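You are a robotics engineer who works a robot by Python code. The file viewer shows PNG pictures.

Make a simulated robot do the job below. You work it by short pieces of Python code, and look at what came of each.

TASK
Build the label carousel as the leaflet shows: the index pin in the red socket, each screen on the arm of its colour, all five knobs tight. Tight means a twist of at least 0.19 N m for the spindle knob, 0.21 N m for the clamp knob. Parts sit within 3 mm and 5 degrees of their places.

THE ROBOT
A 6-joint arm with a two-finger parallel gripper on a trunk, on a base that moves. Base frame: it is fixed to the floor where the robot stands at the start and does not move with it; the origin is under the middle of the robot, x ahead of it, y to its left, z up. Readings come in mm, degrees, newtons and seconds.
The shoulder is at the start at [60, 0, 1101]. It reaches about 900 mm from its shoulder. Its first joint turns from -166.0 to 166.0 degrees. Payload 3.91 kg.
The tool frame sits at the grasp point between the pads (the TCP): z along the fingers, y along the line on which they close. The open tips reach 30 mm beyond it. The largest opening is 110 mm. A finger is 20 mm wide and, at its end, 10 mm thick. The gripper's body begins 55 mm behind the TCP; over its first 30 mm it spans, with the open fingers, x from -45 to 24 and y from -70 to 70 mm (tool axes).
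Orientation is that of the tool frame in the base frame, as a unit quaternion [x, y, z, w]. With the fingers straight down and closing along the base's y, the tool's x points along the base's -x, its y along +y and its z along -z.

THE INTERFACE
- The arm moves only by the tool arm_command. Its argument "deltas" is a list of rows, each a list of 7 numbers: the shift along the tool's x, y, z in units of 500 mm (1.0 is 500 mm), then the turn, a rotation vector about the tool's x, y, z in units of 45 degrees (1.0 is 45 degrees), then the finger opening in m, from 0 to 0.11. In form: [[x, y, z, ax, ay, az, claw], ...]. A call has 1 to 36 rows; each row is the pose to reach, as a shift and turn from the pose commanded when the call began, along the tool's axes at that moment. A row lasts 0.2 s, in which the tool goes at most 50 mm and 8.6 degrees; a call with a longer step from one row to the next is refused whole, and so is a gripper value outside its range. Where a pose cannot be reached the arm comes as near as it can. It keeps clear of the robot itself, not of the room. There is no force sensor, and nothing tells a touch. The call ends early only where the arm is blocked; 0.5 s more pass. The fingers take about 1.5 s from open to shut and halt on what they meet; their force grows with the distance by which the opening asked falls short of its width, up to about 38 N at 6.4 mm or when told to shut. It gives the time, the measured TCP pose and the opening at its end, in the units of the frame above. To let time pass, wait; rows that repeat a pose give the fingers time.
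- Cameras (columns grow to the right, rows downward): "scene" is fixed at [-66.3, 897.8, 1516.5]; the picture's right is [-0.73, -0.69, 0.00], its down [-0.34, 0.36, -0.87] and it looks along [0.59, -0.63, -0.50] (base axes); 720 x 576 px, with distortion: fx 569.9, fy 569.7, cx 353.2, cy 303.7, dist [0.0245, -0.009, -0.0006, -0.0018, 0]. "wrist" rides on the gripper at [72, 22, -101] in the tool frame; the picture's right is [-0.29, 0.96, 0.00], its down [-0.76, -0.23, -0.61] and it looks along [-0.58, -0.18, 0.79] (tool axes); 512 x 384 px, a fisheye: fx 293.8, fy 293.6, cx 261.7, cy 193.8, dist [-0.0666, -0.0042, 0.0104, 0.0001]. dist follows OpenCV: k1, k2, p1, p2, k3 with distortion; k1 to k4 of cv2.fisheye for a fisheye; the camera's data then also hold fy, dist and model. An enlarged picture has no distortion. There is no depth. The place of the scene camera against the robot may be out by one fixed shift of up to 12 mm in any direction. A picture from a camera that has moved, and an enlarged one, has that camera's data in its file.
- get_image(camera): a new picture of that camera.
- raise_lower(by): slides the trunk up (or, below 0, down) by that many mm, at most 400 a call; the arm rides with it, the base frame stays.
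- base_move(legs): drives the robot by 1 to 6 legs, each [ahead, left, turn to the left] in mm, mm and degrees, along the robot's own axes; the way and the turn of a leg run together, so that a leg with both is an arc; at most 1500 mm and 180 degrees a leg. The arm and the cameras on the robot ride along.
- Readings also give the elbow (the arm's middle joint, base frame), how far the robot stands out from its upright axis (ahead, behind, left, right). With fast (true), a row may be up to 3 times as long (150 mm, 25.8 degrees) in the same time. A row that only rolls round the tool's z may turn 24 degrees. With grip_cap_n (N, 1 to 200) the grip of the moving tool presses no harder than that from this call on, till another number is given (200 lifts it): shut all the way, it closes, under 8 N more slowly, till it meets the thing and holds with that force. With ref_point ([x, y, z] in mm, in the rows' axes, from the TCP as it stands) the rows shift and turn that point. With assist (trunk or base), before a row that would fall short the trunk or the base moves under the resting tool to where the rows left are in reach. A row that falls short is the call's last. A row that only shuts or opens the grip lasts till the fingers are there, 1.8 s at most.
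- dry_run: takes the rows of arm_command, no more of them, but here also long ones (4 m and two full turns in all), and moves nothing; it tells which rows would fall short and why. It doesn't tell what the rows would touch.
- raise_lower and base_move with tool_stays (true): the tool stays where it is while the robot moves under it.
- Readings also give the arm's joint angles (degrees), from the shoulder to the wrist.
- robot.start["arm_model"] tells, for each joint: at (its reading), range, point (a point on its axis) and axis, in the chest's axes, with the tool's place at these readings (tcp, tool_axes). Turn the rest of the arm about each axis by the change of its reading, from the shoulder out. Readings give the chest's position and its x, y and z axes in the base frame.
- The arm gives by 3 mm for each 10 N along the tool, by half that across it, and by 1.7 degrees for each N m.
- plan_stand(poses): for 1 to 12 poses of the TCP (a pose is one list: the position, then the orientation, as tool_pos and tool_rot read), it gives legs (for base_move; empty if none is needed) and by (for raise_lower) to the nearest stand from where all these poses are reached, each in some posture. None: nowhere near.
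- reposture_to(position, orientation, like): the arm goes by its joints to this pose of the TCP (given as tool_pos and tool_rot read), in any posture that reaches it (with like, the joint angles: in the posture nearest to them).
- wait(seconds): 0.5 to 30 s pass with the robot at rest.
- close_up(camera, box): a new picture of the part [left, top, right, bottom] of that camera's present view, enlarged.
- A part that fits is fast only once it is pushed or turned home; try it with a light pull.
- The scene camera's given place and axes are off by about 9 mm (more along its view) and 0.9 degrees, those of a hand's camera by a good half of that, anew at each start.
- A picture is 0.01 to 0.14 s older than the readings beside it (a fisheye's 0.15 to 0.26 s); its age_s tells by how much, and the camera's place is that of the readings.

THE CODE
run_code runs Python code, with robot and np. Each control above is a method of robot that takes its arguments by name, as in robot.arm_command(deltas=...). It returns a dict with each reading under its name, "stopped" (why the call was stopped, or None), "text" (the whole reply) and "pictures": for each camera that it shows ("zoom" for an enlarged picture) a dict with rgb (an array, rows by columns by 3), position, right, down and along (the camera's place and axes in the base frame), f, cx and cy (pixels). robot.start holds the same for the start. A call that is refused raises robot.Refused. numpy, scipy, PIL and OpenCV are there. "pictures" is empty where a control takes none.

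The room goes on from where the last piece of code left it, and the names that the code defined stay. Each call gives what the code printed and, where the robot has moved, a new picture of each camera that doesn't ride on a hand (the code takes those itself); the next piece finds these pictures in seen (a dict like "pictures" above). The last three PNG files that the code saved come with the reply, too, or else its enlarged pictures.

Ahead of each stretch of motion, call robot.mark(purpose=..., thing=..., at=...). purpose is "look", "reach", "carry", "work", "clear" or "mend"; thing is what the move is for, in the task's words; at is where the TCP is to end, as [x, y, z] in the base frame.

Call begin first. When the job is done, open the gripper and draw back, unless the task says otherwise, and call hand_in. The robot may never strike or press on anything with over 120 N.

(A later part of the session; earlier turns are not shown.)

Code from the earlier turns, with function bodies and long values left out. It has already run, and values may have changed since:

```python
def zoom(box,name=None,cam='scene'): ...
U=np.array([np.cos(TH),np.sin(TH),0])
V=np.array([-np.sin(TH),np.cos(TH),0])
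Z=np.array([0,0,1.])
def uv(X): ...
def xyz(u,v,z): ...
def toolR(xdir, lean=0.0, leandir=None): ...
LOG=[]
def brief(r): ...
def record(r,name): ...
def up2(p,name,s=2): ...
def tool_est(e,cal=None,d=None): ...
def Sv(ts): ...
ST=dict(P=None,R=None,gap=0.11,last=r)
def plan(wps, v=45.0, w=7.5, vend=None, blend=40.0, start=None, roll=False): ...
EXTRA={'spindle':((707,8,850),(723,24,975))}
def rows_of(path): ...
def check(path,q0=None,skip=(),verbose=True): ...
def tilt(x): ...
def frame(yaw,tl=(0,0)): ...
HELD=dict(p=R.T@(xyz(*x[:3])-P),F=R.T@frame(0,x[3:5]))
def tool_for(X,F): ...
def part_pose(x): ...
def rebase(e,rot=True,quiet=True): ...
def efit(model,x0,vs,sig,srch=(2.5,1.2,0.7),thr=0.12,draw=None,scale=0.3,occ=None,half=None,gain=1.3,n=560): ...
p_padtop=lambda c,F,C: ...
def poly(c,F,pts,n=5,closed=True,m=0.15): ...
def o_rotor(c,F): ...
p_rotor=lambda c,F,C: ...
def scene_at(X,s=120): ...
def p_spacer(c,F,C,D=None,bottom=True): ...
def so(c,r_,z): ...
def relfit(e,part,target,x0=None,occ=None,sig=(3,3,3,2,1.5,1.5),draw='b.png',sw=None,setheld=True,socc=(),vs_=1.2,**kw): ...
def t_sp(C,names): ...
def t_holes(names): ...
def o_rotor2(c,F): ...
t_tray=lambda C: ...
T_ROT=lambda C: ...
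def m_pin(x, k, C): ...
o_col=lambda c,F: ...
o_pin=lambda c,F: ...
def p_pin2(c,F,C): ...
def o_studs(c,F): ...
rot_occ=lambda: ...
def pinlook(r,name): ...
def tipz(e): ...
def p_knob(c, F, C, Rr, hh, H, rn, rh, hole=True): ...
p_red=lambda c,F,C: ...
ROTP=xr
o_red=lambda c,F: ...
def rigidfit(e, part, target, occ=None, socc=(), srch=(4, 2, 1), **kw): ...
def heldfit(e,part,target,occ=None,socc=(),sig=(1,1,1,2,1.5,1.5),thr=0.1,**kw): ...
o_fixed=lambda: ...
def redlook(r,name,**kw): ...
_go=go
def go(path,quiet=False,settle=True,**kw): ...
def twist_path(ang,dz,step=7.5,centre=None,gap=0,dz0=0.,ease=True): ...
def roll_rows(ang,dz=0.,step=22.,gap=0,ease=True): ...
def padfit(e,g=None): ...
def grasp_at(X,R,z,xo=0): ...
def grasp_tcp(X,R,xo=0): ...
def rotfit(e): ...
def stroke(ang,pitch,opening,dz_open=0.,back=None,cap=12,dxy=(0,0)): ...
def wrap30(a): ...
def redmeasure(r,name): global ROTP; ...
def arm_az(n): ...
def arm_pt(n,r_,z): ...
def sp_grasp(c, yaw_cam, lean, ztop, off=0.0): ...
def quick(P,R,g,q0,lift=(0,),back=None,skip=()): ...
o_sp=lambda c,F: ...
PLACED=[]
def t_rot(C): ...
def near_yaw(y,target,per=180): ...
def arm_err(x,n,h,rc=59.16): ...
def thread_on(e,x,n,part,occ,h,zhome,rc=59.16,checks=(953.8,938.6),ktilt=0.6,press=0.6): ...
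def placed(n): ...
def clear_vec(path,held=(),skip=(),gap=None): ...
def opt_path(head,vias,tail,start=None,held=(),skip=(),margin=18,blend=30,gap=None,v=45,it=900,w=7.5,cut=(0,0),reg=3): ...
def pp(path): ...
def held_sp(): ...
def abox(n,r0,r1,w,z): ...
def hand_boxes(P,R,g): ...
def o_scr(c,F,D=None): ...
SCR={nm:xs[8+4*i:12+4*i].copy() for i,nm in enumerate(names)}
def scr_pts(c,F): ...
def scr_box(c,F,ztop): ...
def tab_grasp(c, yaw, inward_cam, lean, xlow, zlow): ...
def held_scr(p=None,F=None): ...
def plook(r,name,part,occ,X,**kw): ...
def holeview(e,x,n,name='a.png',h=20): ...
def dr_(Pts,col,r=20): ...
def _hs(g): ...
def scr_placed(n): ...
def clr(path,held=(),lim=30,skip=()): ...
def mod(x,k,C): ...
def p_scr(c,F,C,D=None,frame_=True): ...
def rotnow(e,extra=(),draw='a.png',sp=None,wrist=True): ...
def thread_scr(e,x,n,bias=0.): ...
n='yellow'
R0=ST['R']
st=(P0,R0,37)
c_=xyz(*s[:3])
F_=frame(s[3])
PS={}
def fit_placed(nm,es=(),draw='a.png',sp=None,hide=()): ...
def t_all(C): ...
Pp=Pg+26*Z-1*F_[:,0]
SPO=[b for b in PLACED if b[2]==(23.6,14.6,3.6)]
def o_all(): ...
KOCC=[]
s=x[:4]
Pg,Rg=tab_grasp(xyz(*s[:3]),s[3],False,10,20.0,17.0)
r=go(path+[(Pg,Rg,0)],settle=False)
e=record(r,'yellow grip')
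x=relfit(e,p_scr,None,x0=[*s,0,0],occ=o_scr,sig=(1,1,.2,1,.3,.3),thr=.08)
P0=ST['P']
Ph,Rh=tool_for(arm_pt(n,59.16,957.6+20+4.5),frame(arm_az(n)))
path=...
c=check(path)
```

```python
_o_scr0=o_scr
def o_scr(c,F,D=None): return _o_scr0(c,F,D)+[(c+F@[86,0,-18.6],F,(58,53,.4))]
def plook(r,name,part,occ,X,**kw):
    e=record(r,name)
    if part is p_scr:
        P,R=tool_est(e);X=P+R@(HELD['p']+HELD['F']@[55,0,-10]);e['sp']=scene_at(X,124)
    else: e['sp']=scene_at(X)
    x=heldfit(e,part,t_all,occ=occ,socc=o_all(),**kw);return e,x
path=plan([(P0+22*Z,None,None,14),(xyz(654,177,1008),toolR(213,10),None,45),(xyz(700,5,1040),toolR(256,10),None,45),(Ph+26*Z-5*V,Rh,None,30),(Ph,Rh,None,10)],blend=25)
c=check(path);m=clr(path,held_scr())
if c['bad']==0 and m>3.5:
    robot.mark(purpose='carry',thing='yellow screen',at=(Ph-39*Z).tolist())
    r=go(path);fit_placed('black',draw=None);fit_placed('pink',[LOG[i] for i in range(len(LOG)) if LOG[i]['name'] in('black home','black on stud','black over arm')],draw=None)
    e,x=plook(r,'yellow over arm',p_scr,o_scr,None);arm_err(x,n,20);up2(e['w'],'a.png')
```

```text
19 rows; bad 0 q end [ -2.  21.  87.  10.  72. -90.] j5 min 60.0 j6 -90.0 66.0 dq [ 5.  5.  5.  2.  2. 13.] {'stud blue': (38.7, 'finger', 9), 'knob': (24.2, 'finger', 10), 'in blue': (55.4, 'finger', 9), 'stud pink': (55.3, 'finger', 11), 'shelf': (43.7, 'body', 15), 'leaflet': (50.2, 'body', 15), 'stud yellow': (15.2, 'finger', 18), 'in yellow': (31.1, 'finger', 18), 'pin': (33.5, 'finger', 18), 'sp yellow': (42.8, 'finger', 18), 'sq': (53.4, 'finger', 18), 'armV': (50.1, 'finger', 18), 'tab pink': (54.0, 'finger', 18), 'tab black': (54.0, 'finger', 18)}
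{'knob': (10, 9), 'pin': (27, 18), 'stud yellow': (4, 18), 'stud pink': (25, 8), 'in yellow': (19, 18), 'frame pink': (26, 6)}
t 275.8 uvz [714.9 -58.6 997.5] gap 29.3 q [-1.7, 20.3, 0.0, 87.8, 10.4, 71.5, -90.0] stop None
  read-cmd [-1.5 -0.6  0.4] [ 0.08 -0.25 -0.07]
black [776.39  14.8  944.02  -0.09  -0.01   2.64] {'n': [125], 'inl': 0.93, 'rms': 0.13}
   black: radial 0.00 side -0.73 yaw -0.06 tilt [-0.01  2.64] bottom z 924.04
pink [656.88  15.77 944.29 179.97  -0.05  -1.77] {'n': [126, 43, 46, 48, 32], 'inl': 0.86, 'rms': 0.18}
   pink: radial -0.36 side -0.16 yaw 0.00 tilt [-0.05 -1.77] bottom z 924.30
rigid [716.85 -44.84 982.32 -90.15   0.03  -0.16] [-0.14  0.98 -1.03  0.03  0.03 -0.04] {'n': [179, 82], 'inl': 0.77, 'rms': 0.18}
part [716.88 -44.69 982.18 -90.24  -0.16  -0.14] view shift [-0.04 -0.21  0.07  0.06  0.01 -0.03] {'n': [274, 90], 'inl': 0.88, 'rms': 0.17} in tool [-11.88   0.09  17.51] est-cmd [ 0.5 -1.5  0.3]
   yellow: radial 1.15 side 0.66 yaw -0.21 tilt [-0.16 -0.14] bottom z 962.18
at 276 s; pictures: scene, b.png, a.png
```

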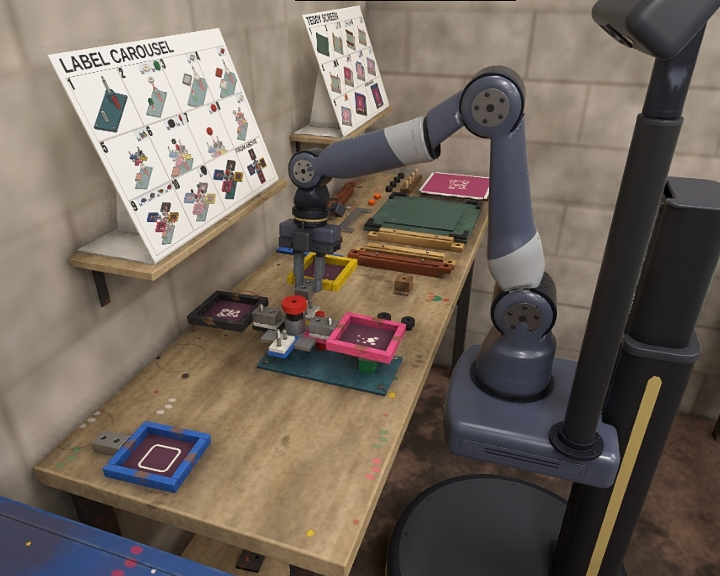

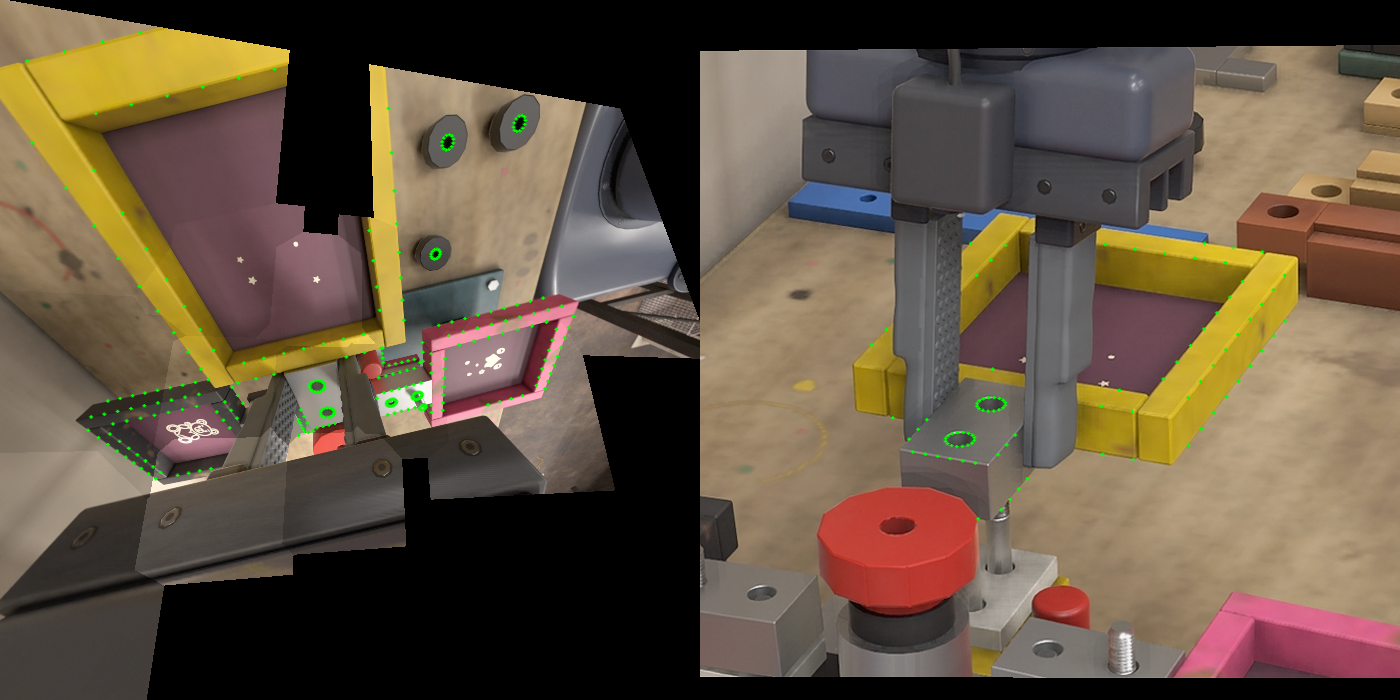

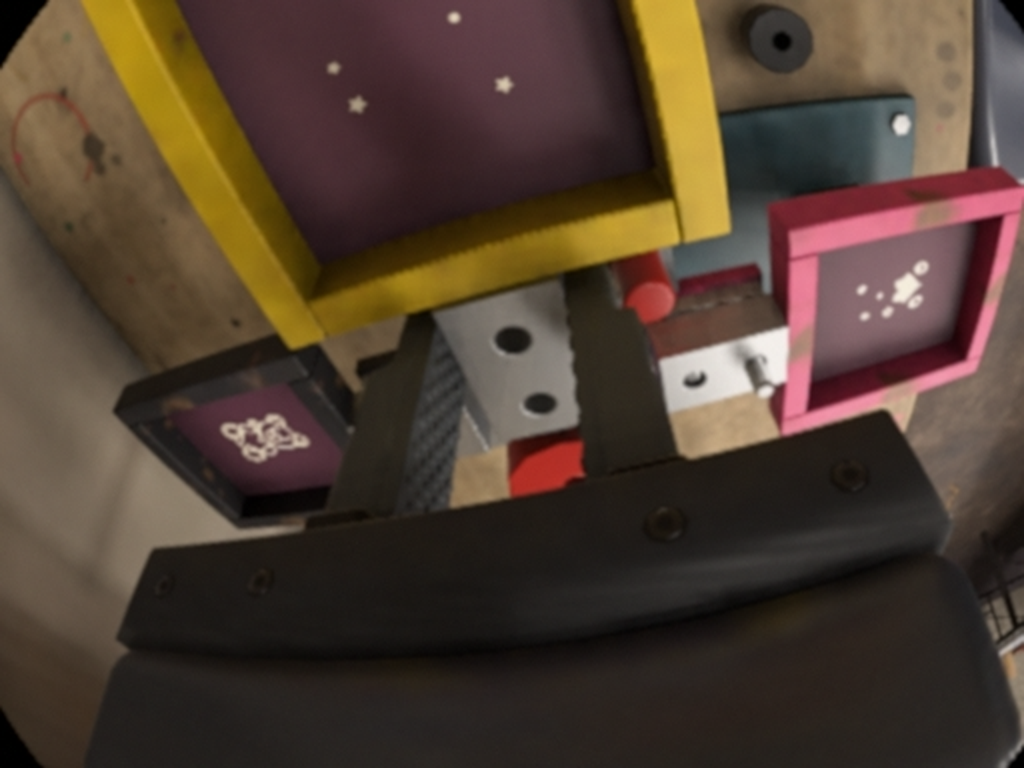

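```python
sp=scene_at(arm_pt('black',114,933),124);x0=PS['black'].copy();x0[1]=15.5;x0[2]=944.3
xb,o=efit(lambda x,k,C:p_scr(*part_pose(x),C),x0,[Sv(sp)],[.5,.05,.6,1,1,1],occ=o_all()+hand_boxes(*tool_est(e),e['gap']),thr=.08,srch=(1.5,.7));print(xb.round(2),o);PS['black']=xb
e['d']=np.zeros(6);x=heldfit(e,p_scr,t_all,occ=o_scr,socc=o_all(),sig=(.5,.5,.7,1,1,1));arm_err(x,n,20)
e,x,ok=thread_scr(e,x,n);print(ok);brief(ST['last'])
```

```text
[776.02  15.5  944.49  -0.16   0.02   2.68] {'n': [126], 'inl': 0.93, 'rms': 0.14}
rigid [716.78 -44.47 982.27 -90.17  -0.19  -0.2 ] [-0.28  1.01 -0.86  0.08 -0.03  0.  ] {'n': [193, 93], 'inl': 0.84, 'rms': 0.16}
part [716.78 -44.48 982.31 -90.19  -0.15  -0.23] view shift [-0.    0.02 -0.01 -0.01 -0.01  0.01] {'n': [277, 92], 'inl': 0.89, 'rms': 0.16} in tool [-11.86   0.09  17.46] est-cmd [ 0.4 -1.2  0.4]
   yellow: radial 0.93 side 0.58 yaw -0.16 tilt [-0.15 -0.23] bottom z 962.31
rigid [716.02 -43.71 977.75 -90.2   -0.14  -0.22] [ 1.24  2.13 -1.46  0.07 -0.05 -0.07] {'n': [185, 43], 'inl': 0.82, 'rms': 0.15}
part [715.91 -43.73 977.81 -90.17  -0.08  -0.24] view shift [-0.04  0.01 -0.03  0.01 -0.01 -0.01] {'n': [273, 94], 'inl': 0.89, 'rms': 0.16} in tool [-11.84   0.16  17.37] est-cmd [-0.4 -0.1  0.6]
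   yellow: radial 0.16 side -0.28 yaw -0.14 tilt [-0.08 -0.24] bottom z 957.81
rigid [716.5  -43.52 971.31 -90.2   -0.06  -0.21] [ 0.93  1.02  0.59  0.06 -0.03 -0.02] {'n': [170, 92], 'inl': 0.83, 'rms': 0.18}
part [716.46 -43.53 971.31 -90.17  -0.06  -0.19] view shift [ 0.    0.   -0.01  0.    0.   -0.01] {'n': [264, 95], 'inl': 0.88, 'rms': 0.17} in tool [-11.83   0.2   17.36] est-cmd [-0.   0.   0.9]
   yellow: radial -0.05 side 0.25 yaw -0.14 tilt [-0.06 -0.19] bottom z 951.31
rigid [716.57 -44.15 943.1  -90.21   0.03  -0.12] [ 1.31  0.14 -1.83  0.02 -0.03 -0.17] {'n': [80, 39], 'inl': 0.63, 'rms': 0.18}
part [716.6  -44.27 943.11 -90.25   0.08  -0.14] view shift [-0.03 -0.04 -0.   -0.01 -0.02 -0.04] {'n': [174, 64], 'inl': 0.76, 'rms': 0.17} in tool [-11.75   0.16  17.34] est-cmd [ 0.2 -0.6  1. ]
   yellow: radial 0.64 side 0.37 yaw -0.22 tilt [ 0.08 -0.14] bottom z 923.11
True
t 280.1 uvz [715.4 -59.3 957.2] gap 29.3 q [-1.7, 23.0, 0.0, 91.6, 11.0, 65.2, -91.3] stop None
at 280 s; pictures: scene, b.png
```

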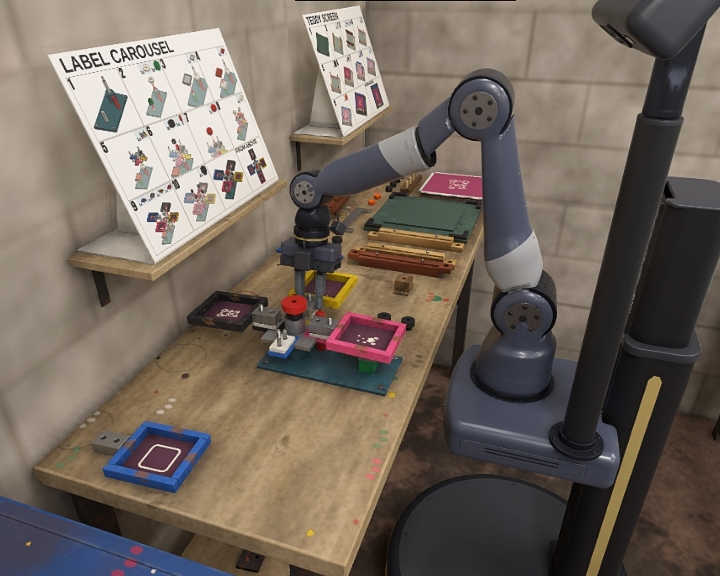

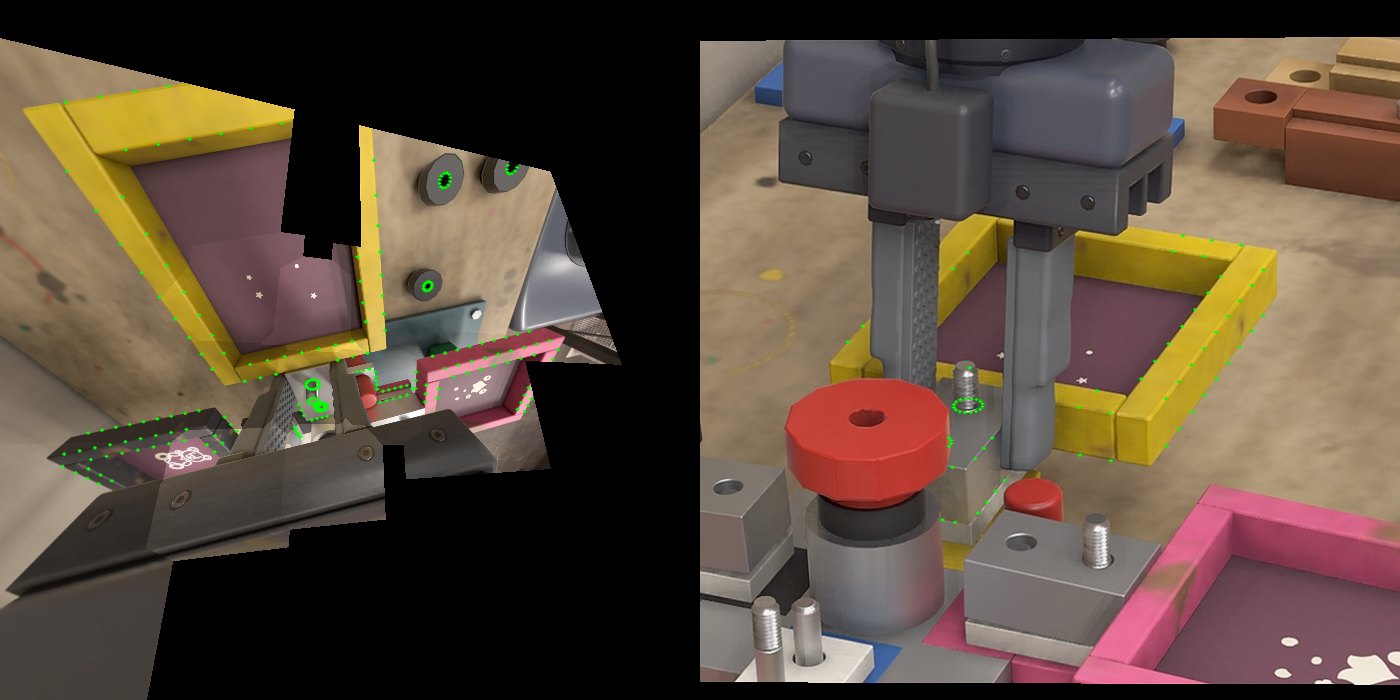

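```python
eY=e;scr_placed('yellow');EXTRA['frame yellow'][0][2]=914;PS['yellow']=np.r_[716.3,-43.9,944.4,-90.03,2.65,0]
n='blue';s=SCR[n];rebase(e,rot=False);P0=ST['P'];R0=ST['R'];st=(P0,R0,37);c_=xyz(*s[:3]);F_=frame(s[3]);xh=-F_[:,0]
for ln in(-25,-33):
    Pg,Rg=tab_grasp(c_,s[3],True,ln,10.5,17.3);print(uv(Pg));quick(Pg,Rg,42,[-50,60,0,45,-30,60,-110])
Pp=Pg+26*Z-18*xh
path=opt_path([(P0+62*Z-4*V,None,None,25)],[(715,90,1025,295,-2,42),(770,290,975,345,-24,46)],[(Pp,Rg,46,25)],start=st,cut=(3,0),it=800,skip=('stud yellow','in yellow','sp yellow','tab yellow','lying blue'),margin=22)
c=check(path[2:]);pp(path)
print(robot.dry_run(deltas=rows_of([path[5],path[10],path[-1],(Pg,Rg,40)]))['text'][:600])
```

```text
[879.7 341.5 883.5]
1 rows; bad 0 q end [ -42.   70.   26.  -17.   66. -136.] j5 min 60.0 j6 -136.0 -110.0 dq [ 8. 10. 19. 13.  6. 26.] {'shelf': (59.9, 'wrist', 0), 'wall': (51.0, 'cam', 0), 'lying blue': (-16.3, 'finger', 0), 'bench': (67.3, 'body', 0)}
[875.3 341.2 882.7]
1 rows; bad 0 q end [ -43.   66.   37.  -26.   54. -128.] j5 min 54.0 j6 -128.0 -110.0 dq [ 7.  6.  8.  4.  6. 18.] {'lying blue': (-16.0, 'finger', 0), 'bench': (57.5, 'body', 0)}
vias [[722.0, 83.0, 1044.0, 294.0, -2.0], [761.0, 292.0, 960.0, 342.0, -24.0]] cost 764 4s
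18 rows; bad 0 q end [ -44.   61.   41.  -26.   55. -127.] j5 min 55.0 j6 -127.0 -88.0 dq [7. 3. 6. 3. 9. 4.] {'shelf': (22.1, 'cam', 12), 'leaflet': (34.6, 'cam', 11), 'knob': (21.8, 'finger', 2), 'pin': (46.3, 'finger', 0), 'stud yellow': (28.1, 'finger', 0), 'in yellow': (45.1, 'finger', 0), 'sp yellow': (57.1, 'finger', 0), 'tab yellow': (37.2, 'finger', 0), 'frame yellow': (39.6, 'finger', 0), 'tab pink': (58.0, 'finger', 2), 'tab black': (57.2, 'finger', 2), 'stud black': (57.3, 'finger', 2), 'in black': (59.7, 'finger', 2), 'stud blue': (41.0, 'finger', 6), 'lying blue': (10.0, 'finger', 17)}
716 -59 966 x269 | 716 -60 987 x269 | 716 -59 1011 x270 | 717 -36 1024 x274 | 718 2 1030 x280 | 720 40 1037 x287 | 722 78 1041 x293 | 726 109 1033 x300 | 732 138 1021 x306 | 737 167 1010 x313 | 743 196 998 x319 | 748 225 986 x326 | 753 254 975 x333 | 760 281 963 x339 | 774 298 952 x345 | 794 308 942 x349 | 813 318 931 x353 | 833 328 921 x358 | 851 337 912 x2 | 857 340 908 x3
every row is in reach
at 280 s; pictures: scene
```

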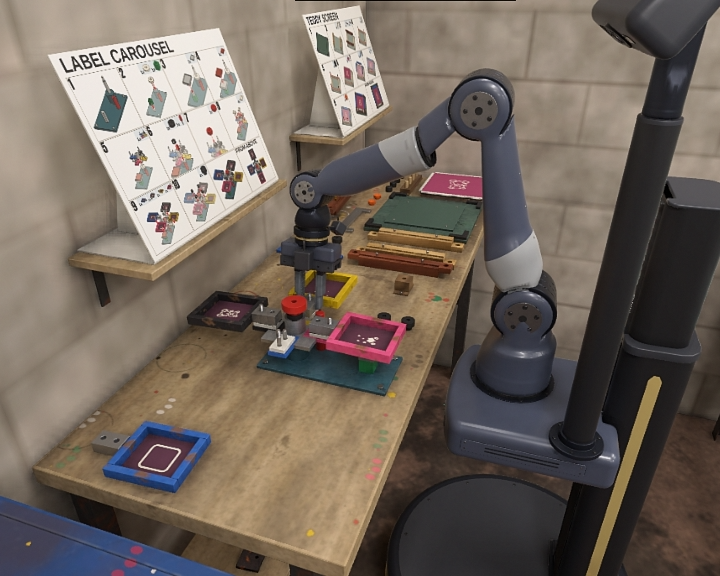

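```python
robot.mark(purpose='clear',thing='yellow screen',at=(P0+62*Z-4*V).tolist())
_go([(P0,R0,37)]+path[:3],quiet=True)
robot.mark(purpose='reach',thing='blue screen',at=Pg.tolist())
r=go(path[3:]);e=record(r,'blue hover');e['sp']=zoom([85,405,215,509])
x=relfit(e,p_scr,None,x0=[*s,0,0],occ=o_scr,sig=(1,1,.2,1,.01,.01),setheld=False,vs_=2,srch=(5,2.5,1.2,.7),thr=.08);up2(e['w'],'a.png')
```

```text
t 286.8 uvz [856.3 341.4 907.5] gap 46.1 q [-44.5, 61.3, 0.0, 41.3, -26.8, 54.9, -126.3] stop None
  read-cmd [-1.1  1.3 -1.2] [-0.19 -0.23 -0.13]
part [ 893.69  342.4   869.41 -176.52   -0.     -0.  ] view shift [ 0.7   1.81 -0.62  0.01 -0.01  0.  ] {'n': [58, 88], 'inl': 0.97, 'rms': 0.16} in tool [10.29  2.06 50.18] est-cmd [ 0.3  2.3 -2.9]
at 287 s; pictures: scene, b.png, a.png
```

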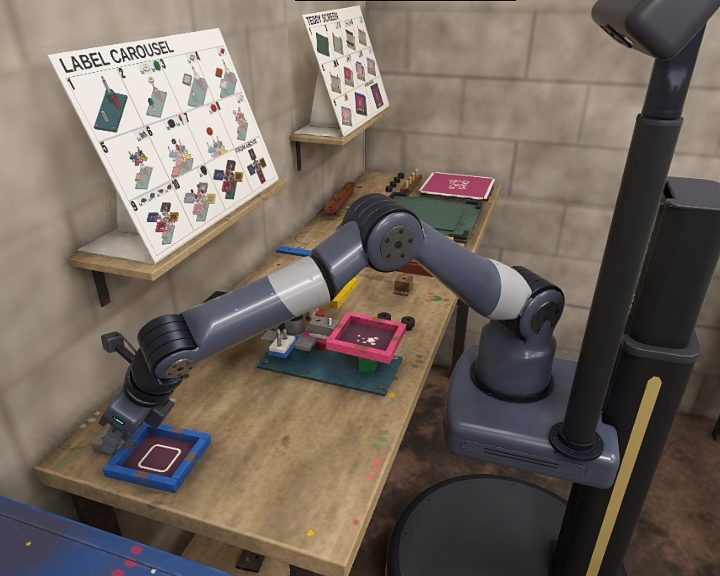

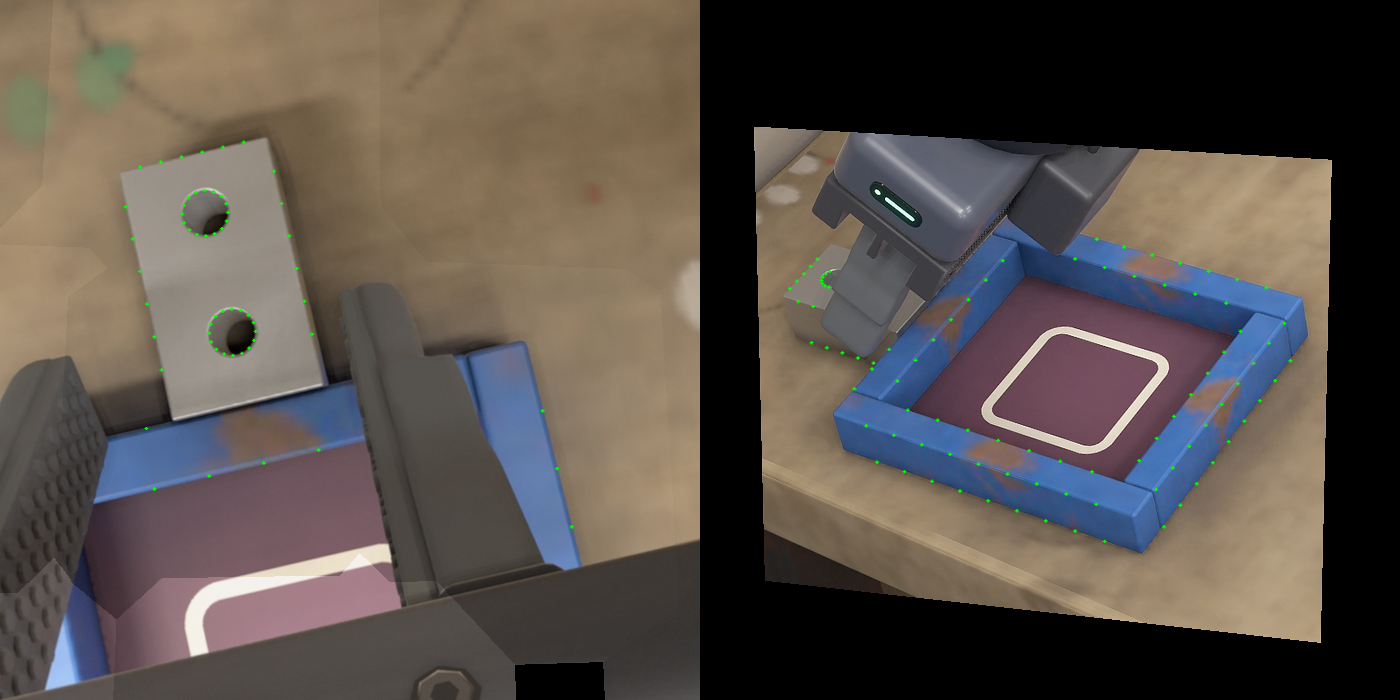

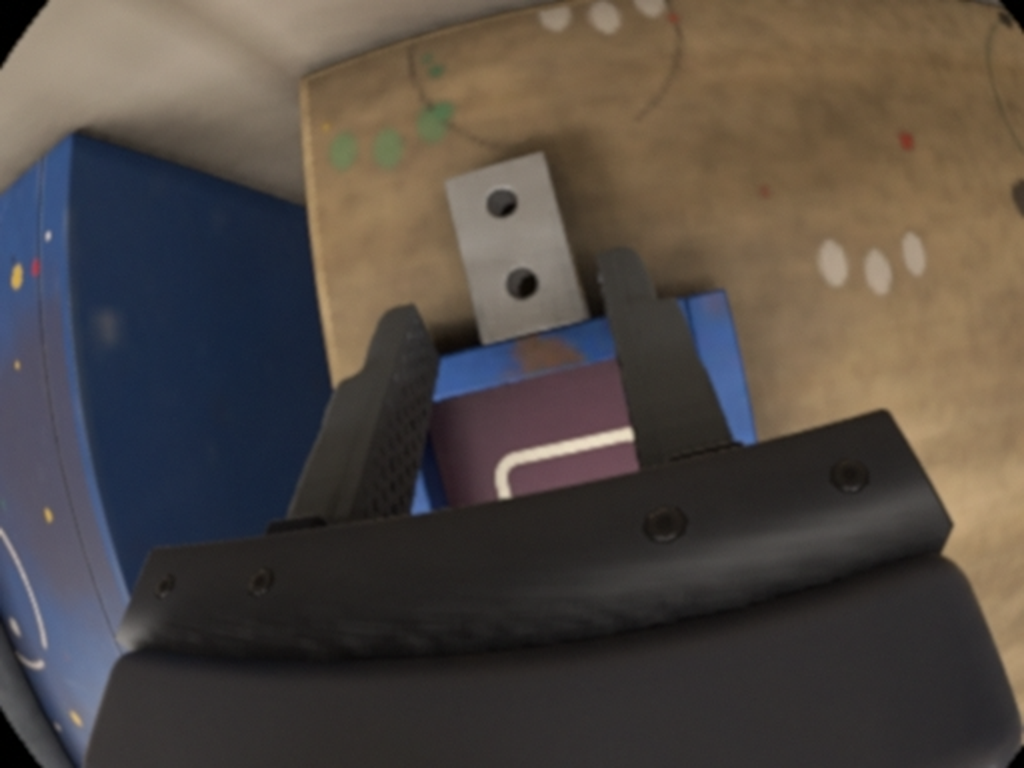

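```python
s=x[:4];SCR[n]=s.copy();rebase(e);Pg,Rg=tab_grasp(xyz(*s[:3]),s[3],True,-33,10.5,17.0)
path=plan([(Pg+15*Z-8*xh,Rg,43,12),(Pg,Rg,40,8)],blend=4)
r=go(path+[(Pg,Rg,0)],settle=False)
e=record(r,'blue grip');e['sp']=zoom([85,405,215,509]);x=relfit(e,p_scr,None,x0=[*s,0,0],occ=o_scr,sig=(1,1,.2,1,.3,.3),thr=.08)
rebase(e);EXTRA.pop('lying blue');EXTRA['bluetable']=(np.array([300,460,0]),np.array([1000,900,1000]));P0=ST['P']
Ph,Rh=tool_for(arm_pt(n,59.16,957.6+20+4.5),frame(arm_az(n)));print(uv(Ph),arm_az(n))
path=opt_path([(P0+20*Z-8*xh,None,None,14)],[(775,270,950,325,-33,-1),(725,150,1000,282,-33,-1)],[(Ph+4*Z,Rh,None,25),(Ph,Rh,None,6)],held=held_scr(),cut=(2,3),it=500,margin=20)
c=check(path);pp(path);clr(path,held_scr())
```

```text
t 288.8 uvz [874.  340.5 883.9] gap 29.2 q [-43.2, 64.9, 0.0, 38.0, -25.8, 53.9, -128.3] stop None
  read-cmd [-1.3 -0.8  0.9] [-0.1   0.24  0.43]
part [ 893.71  342.88  869.34 -176.3    -0.14   -0.01] view shift [ 0.37  2.41 -0.92  0.01  0.    0.01] {'n': [50, 69], 'inl': 0.93, 'rms': 0.15} in tool [ 8.32 -0.25 23.67] est-cmd [-1.3  0.   1.8]
[716.   94.5 997.5] 89.96983197009995
vias [[798.0, 257.0, 946.0, 327.0, -38.0], [752.0, 148.0, 995.0, 289.0, -34.0]] cost 541 4s
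16 rows; bad 0 q end [-37.  38.  67. -25.  96. -50.] j5 min 54.0 j6 -129.0 -50.0 dq [2. 3. 4. 4. 4. 9.] {'bluetable': (50.1, 'body', 0), 'bench': (64.3, 'body', 0), 'shelf': (19.7, 'cam', 5), 'leaflet': (35.6, 'cam', 5), 'stud blue': (15.7, 'finger', 13), 'armV': (52.3, 'finger', 15), 'sp blue': (45.0, 'finger', 15), 'in blue': (33.5, 'finger', 15), 'knob': (31.2, 'finger', 15), 'sq': (55.4, 'finger', 15), 'tab pink': (54.6, 'finger', 15), 'tab black': (55.0, 'finger', 15)}
872 341 889 x4 | 866 339 900 x3 | 856 329 910 x358 | 842 312 918 x351 | 828 295 926 x344 | 815 278 935 x336 | 802 261 943 x329 | 791 241 952 x321 | 782 220 962 x313 | 773 199 971 x306 | 764 177 981 x299 | 755 156 990 x291 | 743 135 995 x284 | 729 115 998 x277 | 717 96 1000 x270 | 716 94 997 x270
{'shelf': (20, 5), 'knob': (10, 15), 'stud blue': (4, 15), 'in blue': (19, 15)}
at 289 s; pictures: scene, b.png
```

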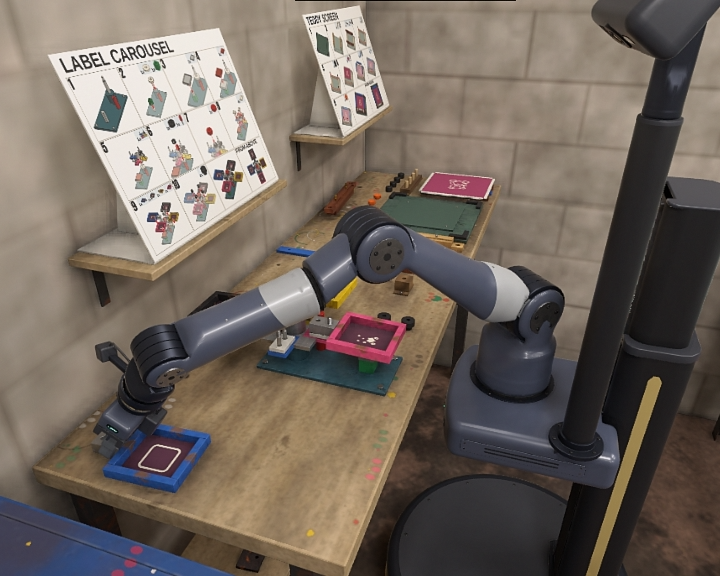

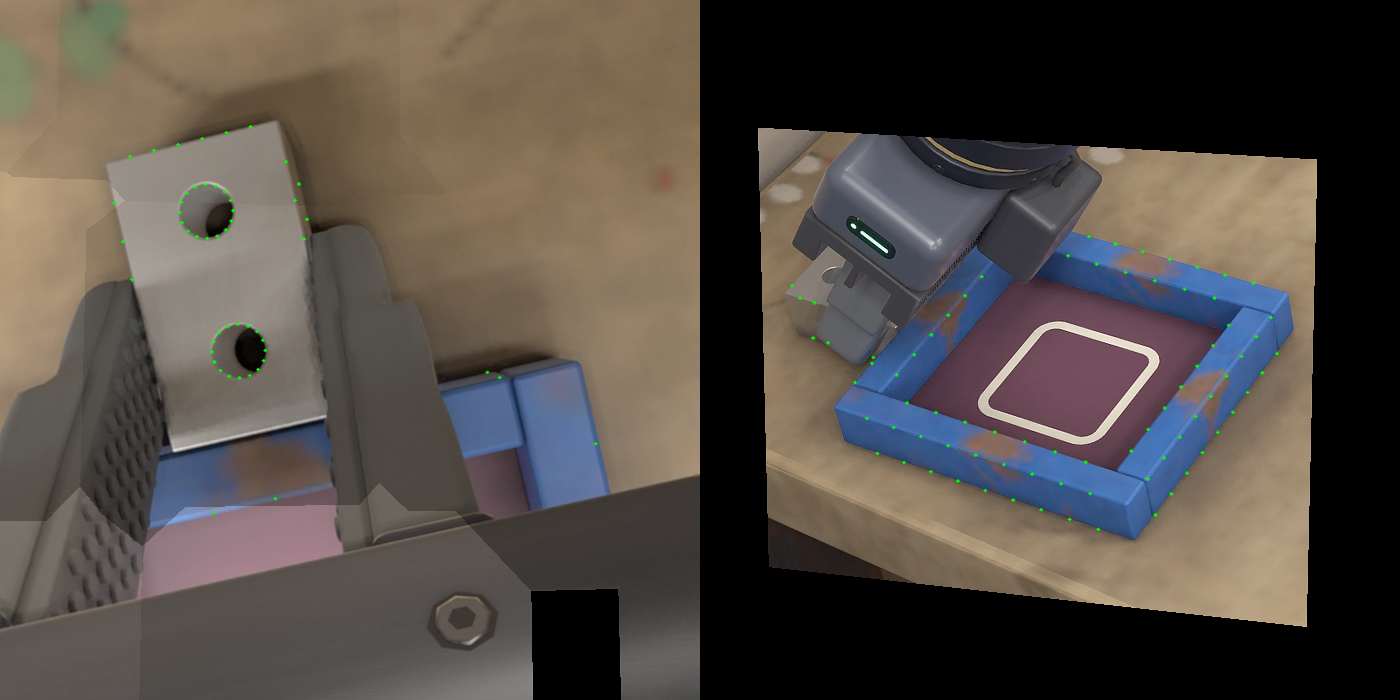

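```python
path=plan([(P0+20*Z-8*xh,None,None,14),(xyz(778,268,945),toolR(326,-33),None,45),(xyz(735,150,1001),toolR(286,-33),None,45),(Ph+4*Z,Rh,None,25),(Ph,Rh,None,6)],blend=30)
c=check(path);m=clr(path,held_scr())
if c['bad']==0 and m>3.5 and c['worst'].get('shelf',[99])[0]>15:
    robot.mark(purpose='carry',thing='blue screen',at=(Ph-39*Z).tolist())
    r=go(path);yel=PS.pop('yellow')
    e,x=plook(r,'blue over arm',p_scr,o_scr,None);arm_err(x,n,20);up2(e['w'],'a.png');holeview(e,x,n,'c.png')
```

```text
17 rows; bad 0 q end [-37.  38.  67. -25.  96. -50.] j5 min 54.0 j6 -129.0 -50.0 dq [2. 2. 3. 3. 4. 9.] {'bluetable': (50.1, 'body', 0), 'bench': (63.8, 'body', 0), 'shelf': (25.1, 'cam', 5), 'leaflet': (41.7, 'cam', 5), 'stud blue': (16.3, 'finger', 16), 'sp blue': (45.0, 'finger', 16), 'armV': (52.3, 'finger', 16), 'in blue': (33.5, 'finger', 16), 'knob': (31.2, 'finger', 16), 'sq': (55.4, 'finger', 16), 'tab pink': (54.6, 'finger', 16), 'tab black': (55.0, 'finger', 16)}
{'shelf': (25, 5), 'knob': (10, 16), 'stud blue': (4, 16), 'in blue': (19, 16)}
t 292.9 uvz [713.7  92.4 996.9] gap 29.2 q [-36.9, 37.7, 0.0, 67.6, -25.4, 95.5, -49.7] stop None
  read-cmd [-2.3 -2.1 -0.6] [ 0.03 -0.12  0.09]
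rigid [715.    74.74 981.59  89.81  -0.08  -0.36] [ 1.2   1.73  0.18  0.04 -0.2  -0.16] {'n': [205, 60], 'inl': 0.62, 'rms': 0.19}
part [714.83  75.03 981.98  90.12   0.01  -0.36] view shift [ 0.22  0.01 -0.28 -0.1  -0.03 -0.1 ] {'n': [290, 80], 'inl': 0.72, 'rms': 0.19} in tool [ 8.41  0.1  22.96] est-cmd [-1.2  0.1 -0.8]
   blue: radial 0.31 side 1.39 yaw 0.15 tilt [ 0.01 -0.36] bottom z 961.98
at 293 s; pictures: scene, b.png, a.png, c.png
```

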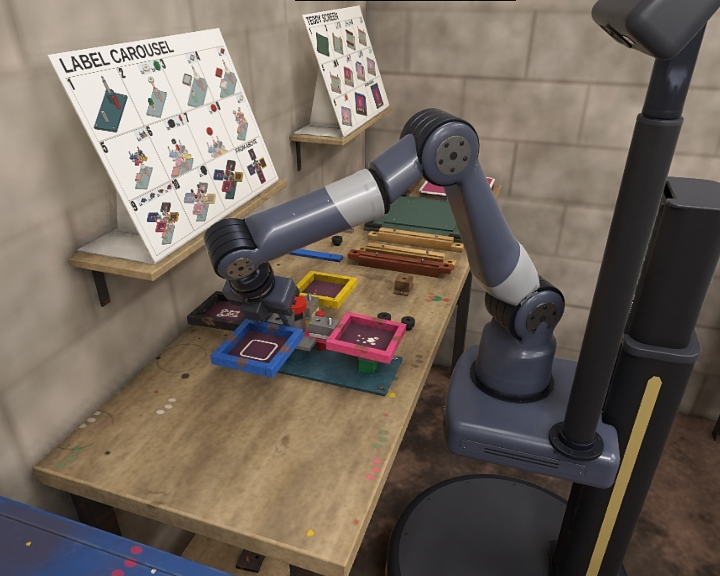

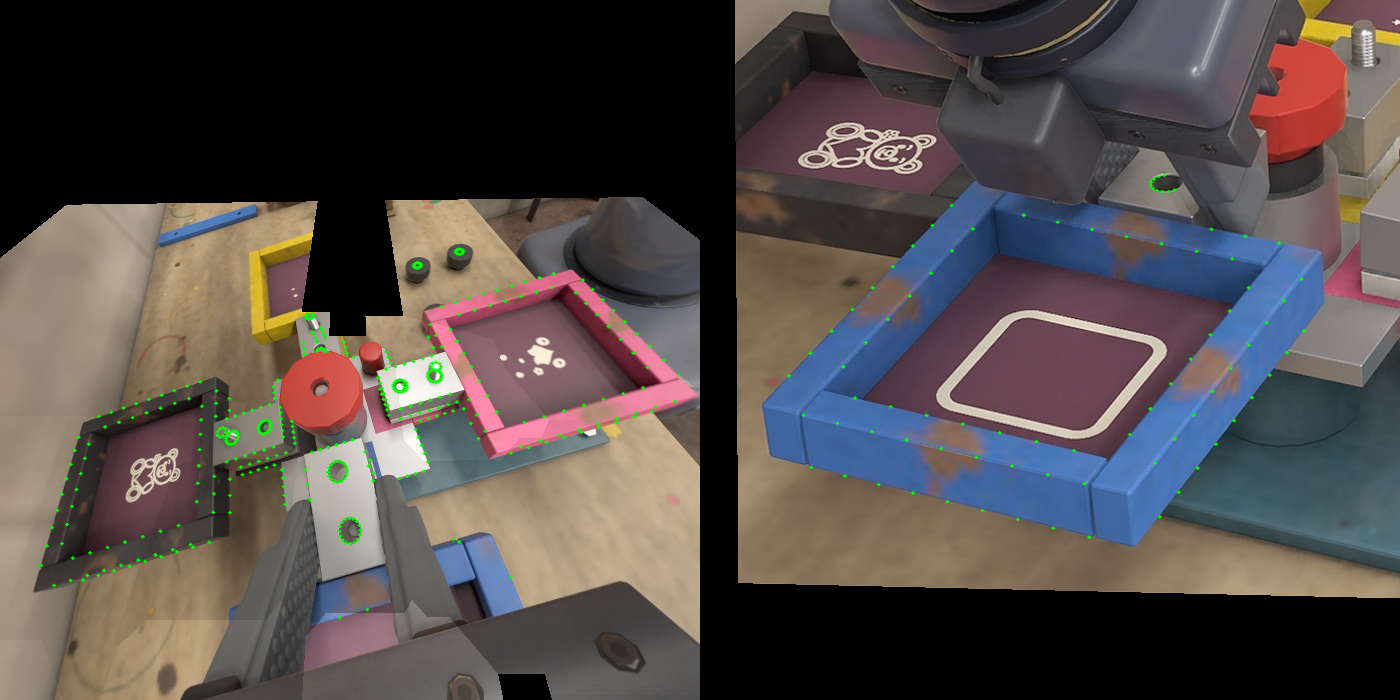

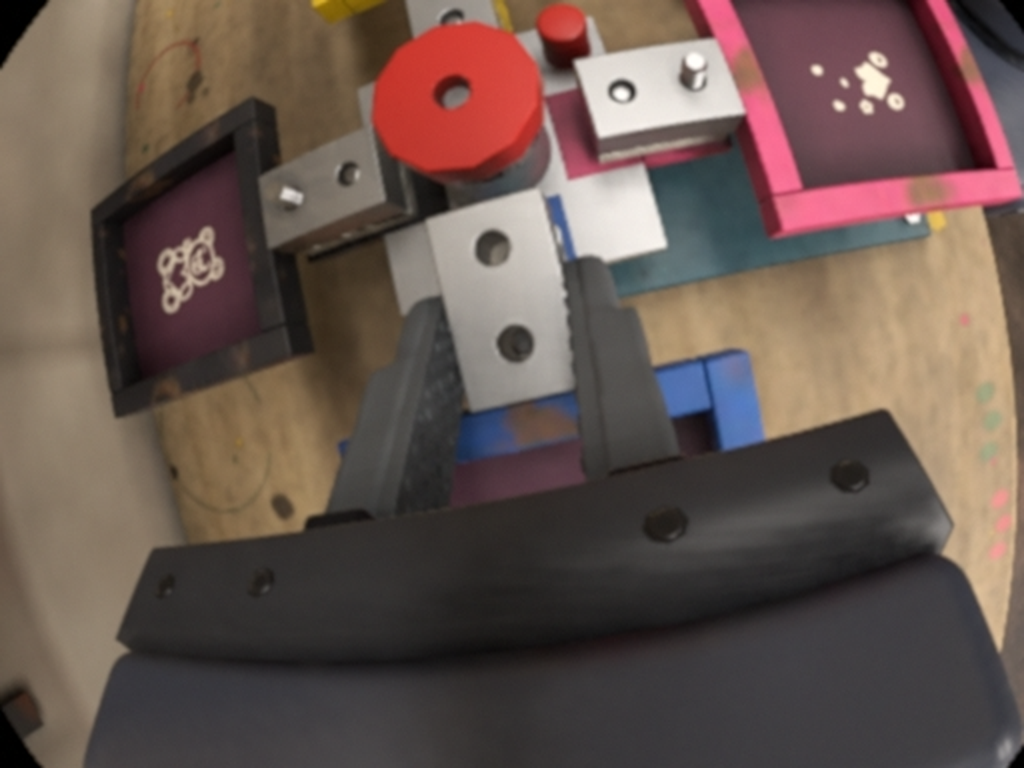

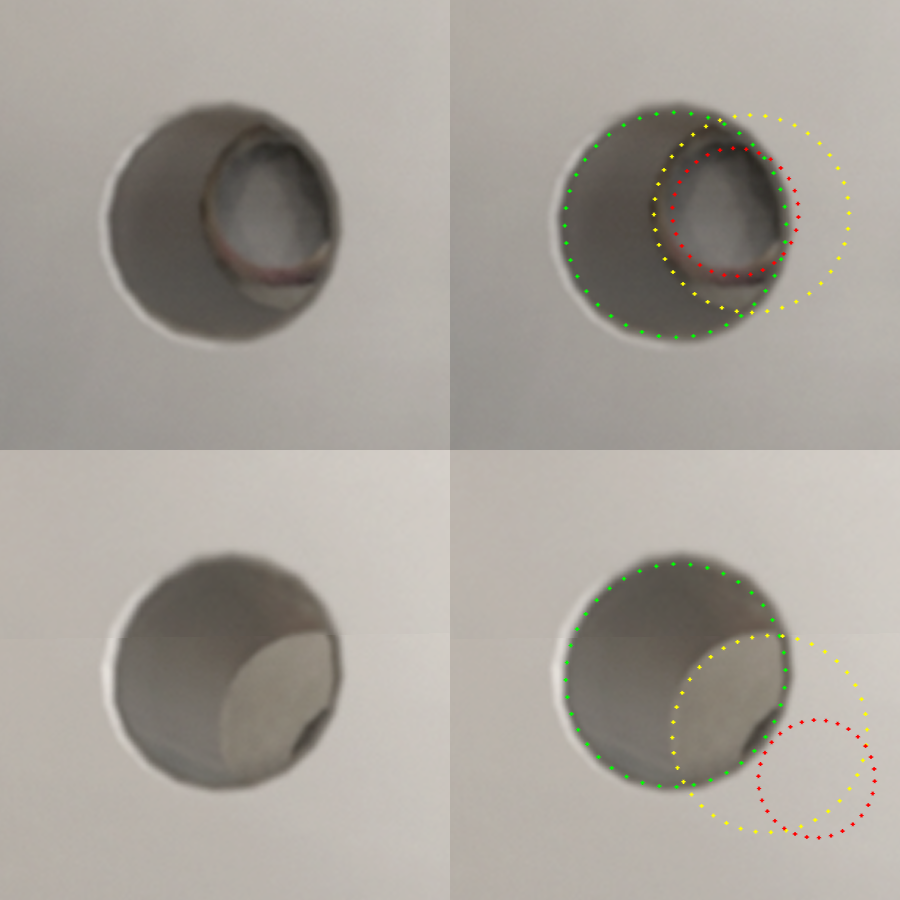

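```python
PS['yellow']=yel
fit_placed('yellow',[e],draw=None,hide=o_scr(*part_pose(x)))
xr=rotnow(e,o_scr(*part_pose(x)),draw='a.png')
fit_placed('pink',[e],draw=None,hide=o_scr(*part_pose(x)));fit_placed('black',[e],draw='c.png',hide=o_scr(*part_pose(x)))
```

```text
yellow [716.11 -44.21 944.41 -89.84   2.94   0.25] {'n': [78, 59], 'inl': 0.81, 'rms': 0.17}
   yellow: radial -0.42 side -0.25 yaw 0.19 tilt [2.94 0.25] bottom z 924.44
rotor [716.31  15.47 915.36 -90.04   0.29   0.23  -0.03   0.18   0.01] change [-0.   -0.09  0.07 -0.01  0.33  0.2 ] {'n': [25, 58], 'inl': 0.94, 'rms': 0.17}
pink [656.85  15.49 944.84 179.65   0.07  -2.05] {'n': [112, 131], 'inl': 0.89, 'rms': 0.17}
   pink: radial -0.42 side 0.07 yaw -0.31 tilt [ 0.07 -2.05] bottom z 924.86
black [776.17  15.29 944.32   0.19   0.09   2.72] {'n': [40, 120], 'inl': 0.91, 'rms': 0.16}
   black: radial -0.24 side -0.21 yaw 0.22 tilt [0.09 2.72] bottom z 924.34
at 293 s; pictures: a.png, c.png
```

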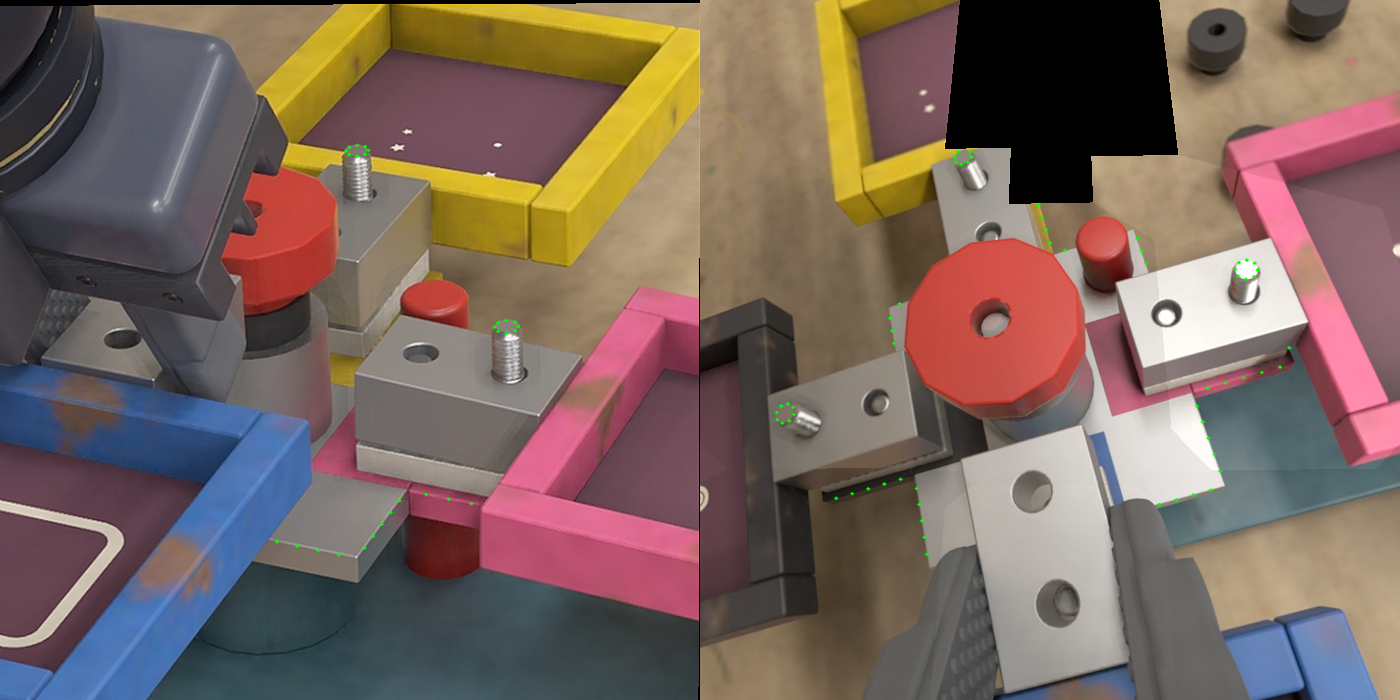

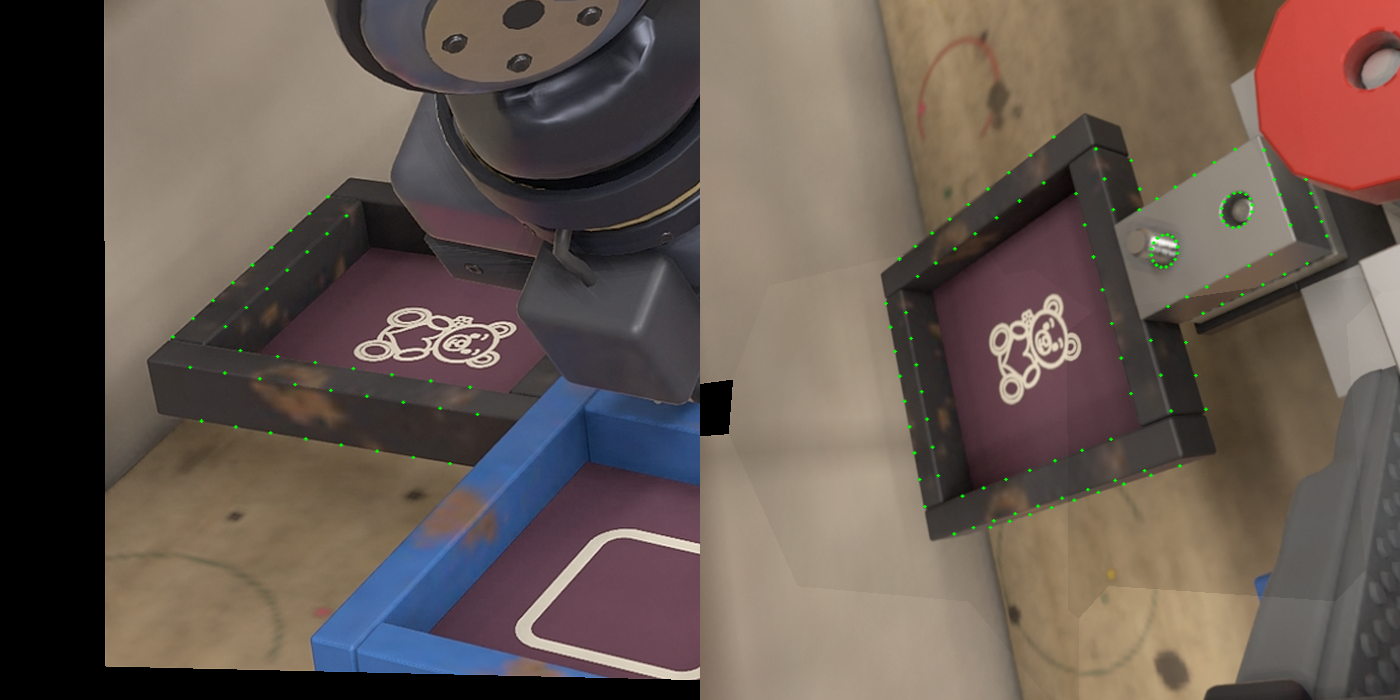

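```python
ROTP[:6]=xr;RC=xyz(*ROTP[:3])
def arm_pt(n,r_,z):
    up=tilt(ROTP[4:6])@Z;return np.r_[(RC+frame(arm_az(n))[:,0]*r_+up*(np.clip(z,915,958)-ROTP[2]))[:2],z]
def arm_err(x,n,h,rc=59.16):
    c,F=part_pose(x);b=c-h*F[:,2];G=frame(arm_az(n));d=(b-arm_pt(n,rc,b[2]))@G
    print('   %s: radial %.2f side %.2f yaw %.2f tilt %s bottom z %.2f'%(n,d[0],d[1],x[3]-near_yaw(x[3],arm_az(n)),x[4:6].round(2),b[2]));return d[0],d[1],b[2]
x=relfit(e,p_scr,t_all,occ=o_scr,socc=o_all(),sig=(.5,.5,.7,1,1,1),thr=.1,srch=(1.2,.7));arm_err(x,n,20)
e,x,ok=thread_scr(e,x,n,bias=0.1);print(ok);brief(ST['last']);holeview(e,x,n,'c.png')
```

```text
part [714.81  75.07 982.01  90.13   0.01  -0.35] view shift [-0.03  0.04  0.   -0.01  0.    0.04] {'n': [427, 82], 'inl': 0.9, 'rms': 0.17} in tool [ 8.42  0.1  22.94] est-cmd [-1.2  0.1 -0.8]
   blue: radial 0.66 side 1.58 yaw 0.16 tilt [ 0.01 -0.35] bottom z 962.01
rigid [717.2   73.85 976.22  90.29   0.26  -0.09] [ 0.69  2.86  0.03 -0.13 -0.13  0.  ] {'n': [324, 72], 'inl': 0.82, 'rms': 0.17}
part [717.18  73.8  975.91  90.16   0.33  -0.14] view shift [-0.05 -0.03  0.12  0.03 -0.    0.01] {'n': [407, 81], 'inl': 0.86, 'rms': 0.17} in tool [ 8.21  0.08 23.31] est-cmd [ 0.5 -0.8 -0.8]
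   blue: radial -0.51 side -0.72 yaw 0.20 tilt [ 0.33 -0.14] bottom z 955.91
rigid [716.98  74.24 970.78  90.19   0.36  -0.14] [ 1.11  2.07 -0.23  0.09 -0.11 -0.06] {'n': [297, 77], 'inl': 0.8, 'rms': 0.17}
part [716.95  74.3  970.97  90.16   0.31  -0.15] view shift [-0.05  0.02 -0.09 -0.03 -0.03  0.  ] {'n': [394, 82], 'inl': 0.85, 'rms': 0.17} in tool [ 8.32  0.06 23.06] est-cmd [ 0.9 -0.8 -1.1]
   blue: radial -0.04 side -0.52 yaw 0.20 tilt [ 0.31 -0.15] bottom z 950.98
rigid [716.01  74.84 943.71  90.07   0.31  -0.16] [ 0.58  2.59 -1.08  0.06 -0.17 -0.02] {'n': [317, 79], 'inl': 0.8, 'rms': 0.18}
part [715.99  74.83 943.82  90.11   0.25  -0.13] view shift [ 0.05  0.02  0.09  0.02 -0.01 -0.02] {'n': [393, 74], 'inl': 0.84, 'rms': 0.18} in tool [ 8.35  0.13 23.06] est-cmd [ 0.3 -0.3 -0.2]
   blue: radial 0.33 side 0.34 yaw 0.15 tilt [ 0.25 -0.13] bottom z 923.82
True
t 297.6 uvz [715.1  93.4 958.7] gap 29.2 q [-36.7, 40.2, 0.0, 70.3, -25.1, 90.6, -47.7] stop None
at 298 s; pictures: scene, b.png, c.png
```

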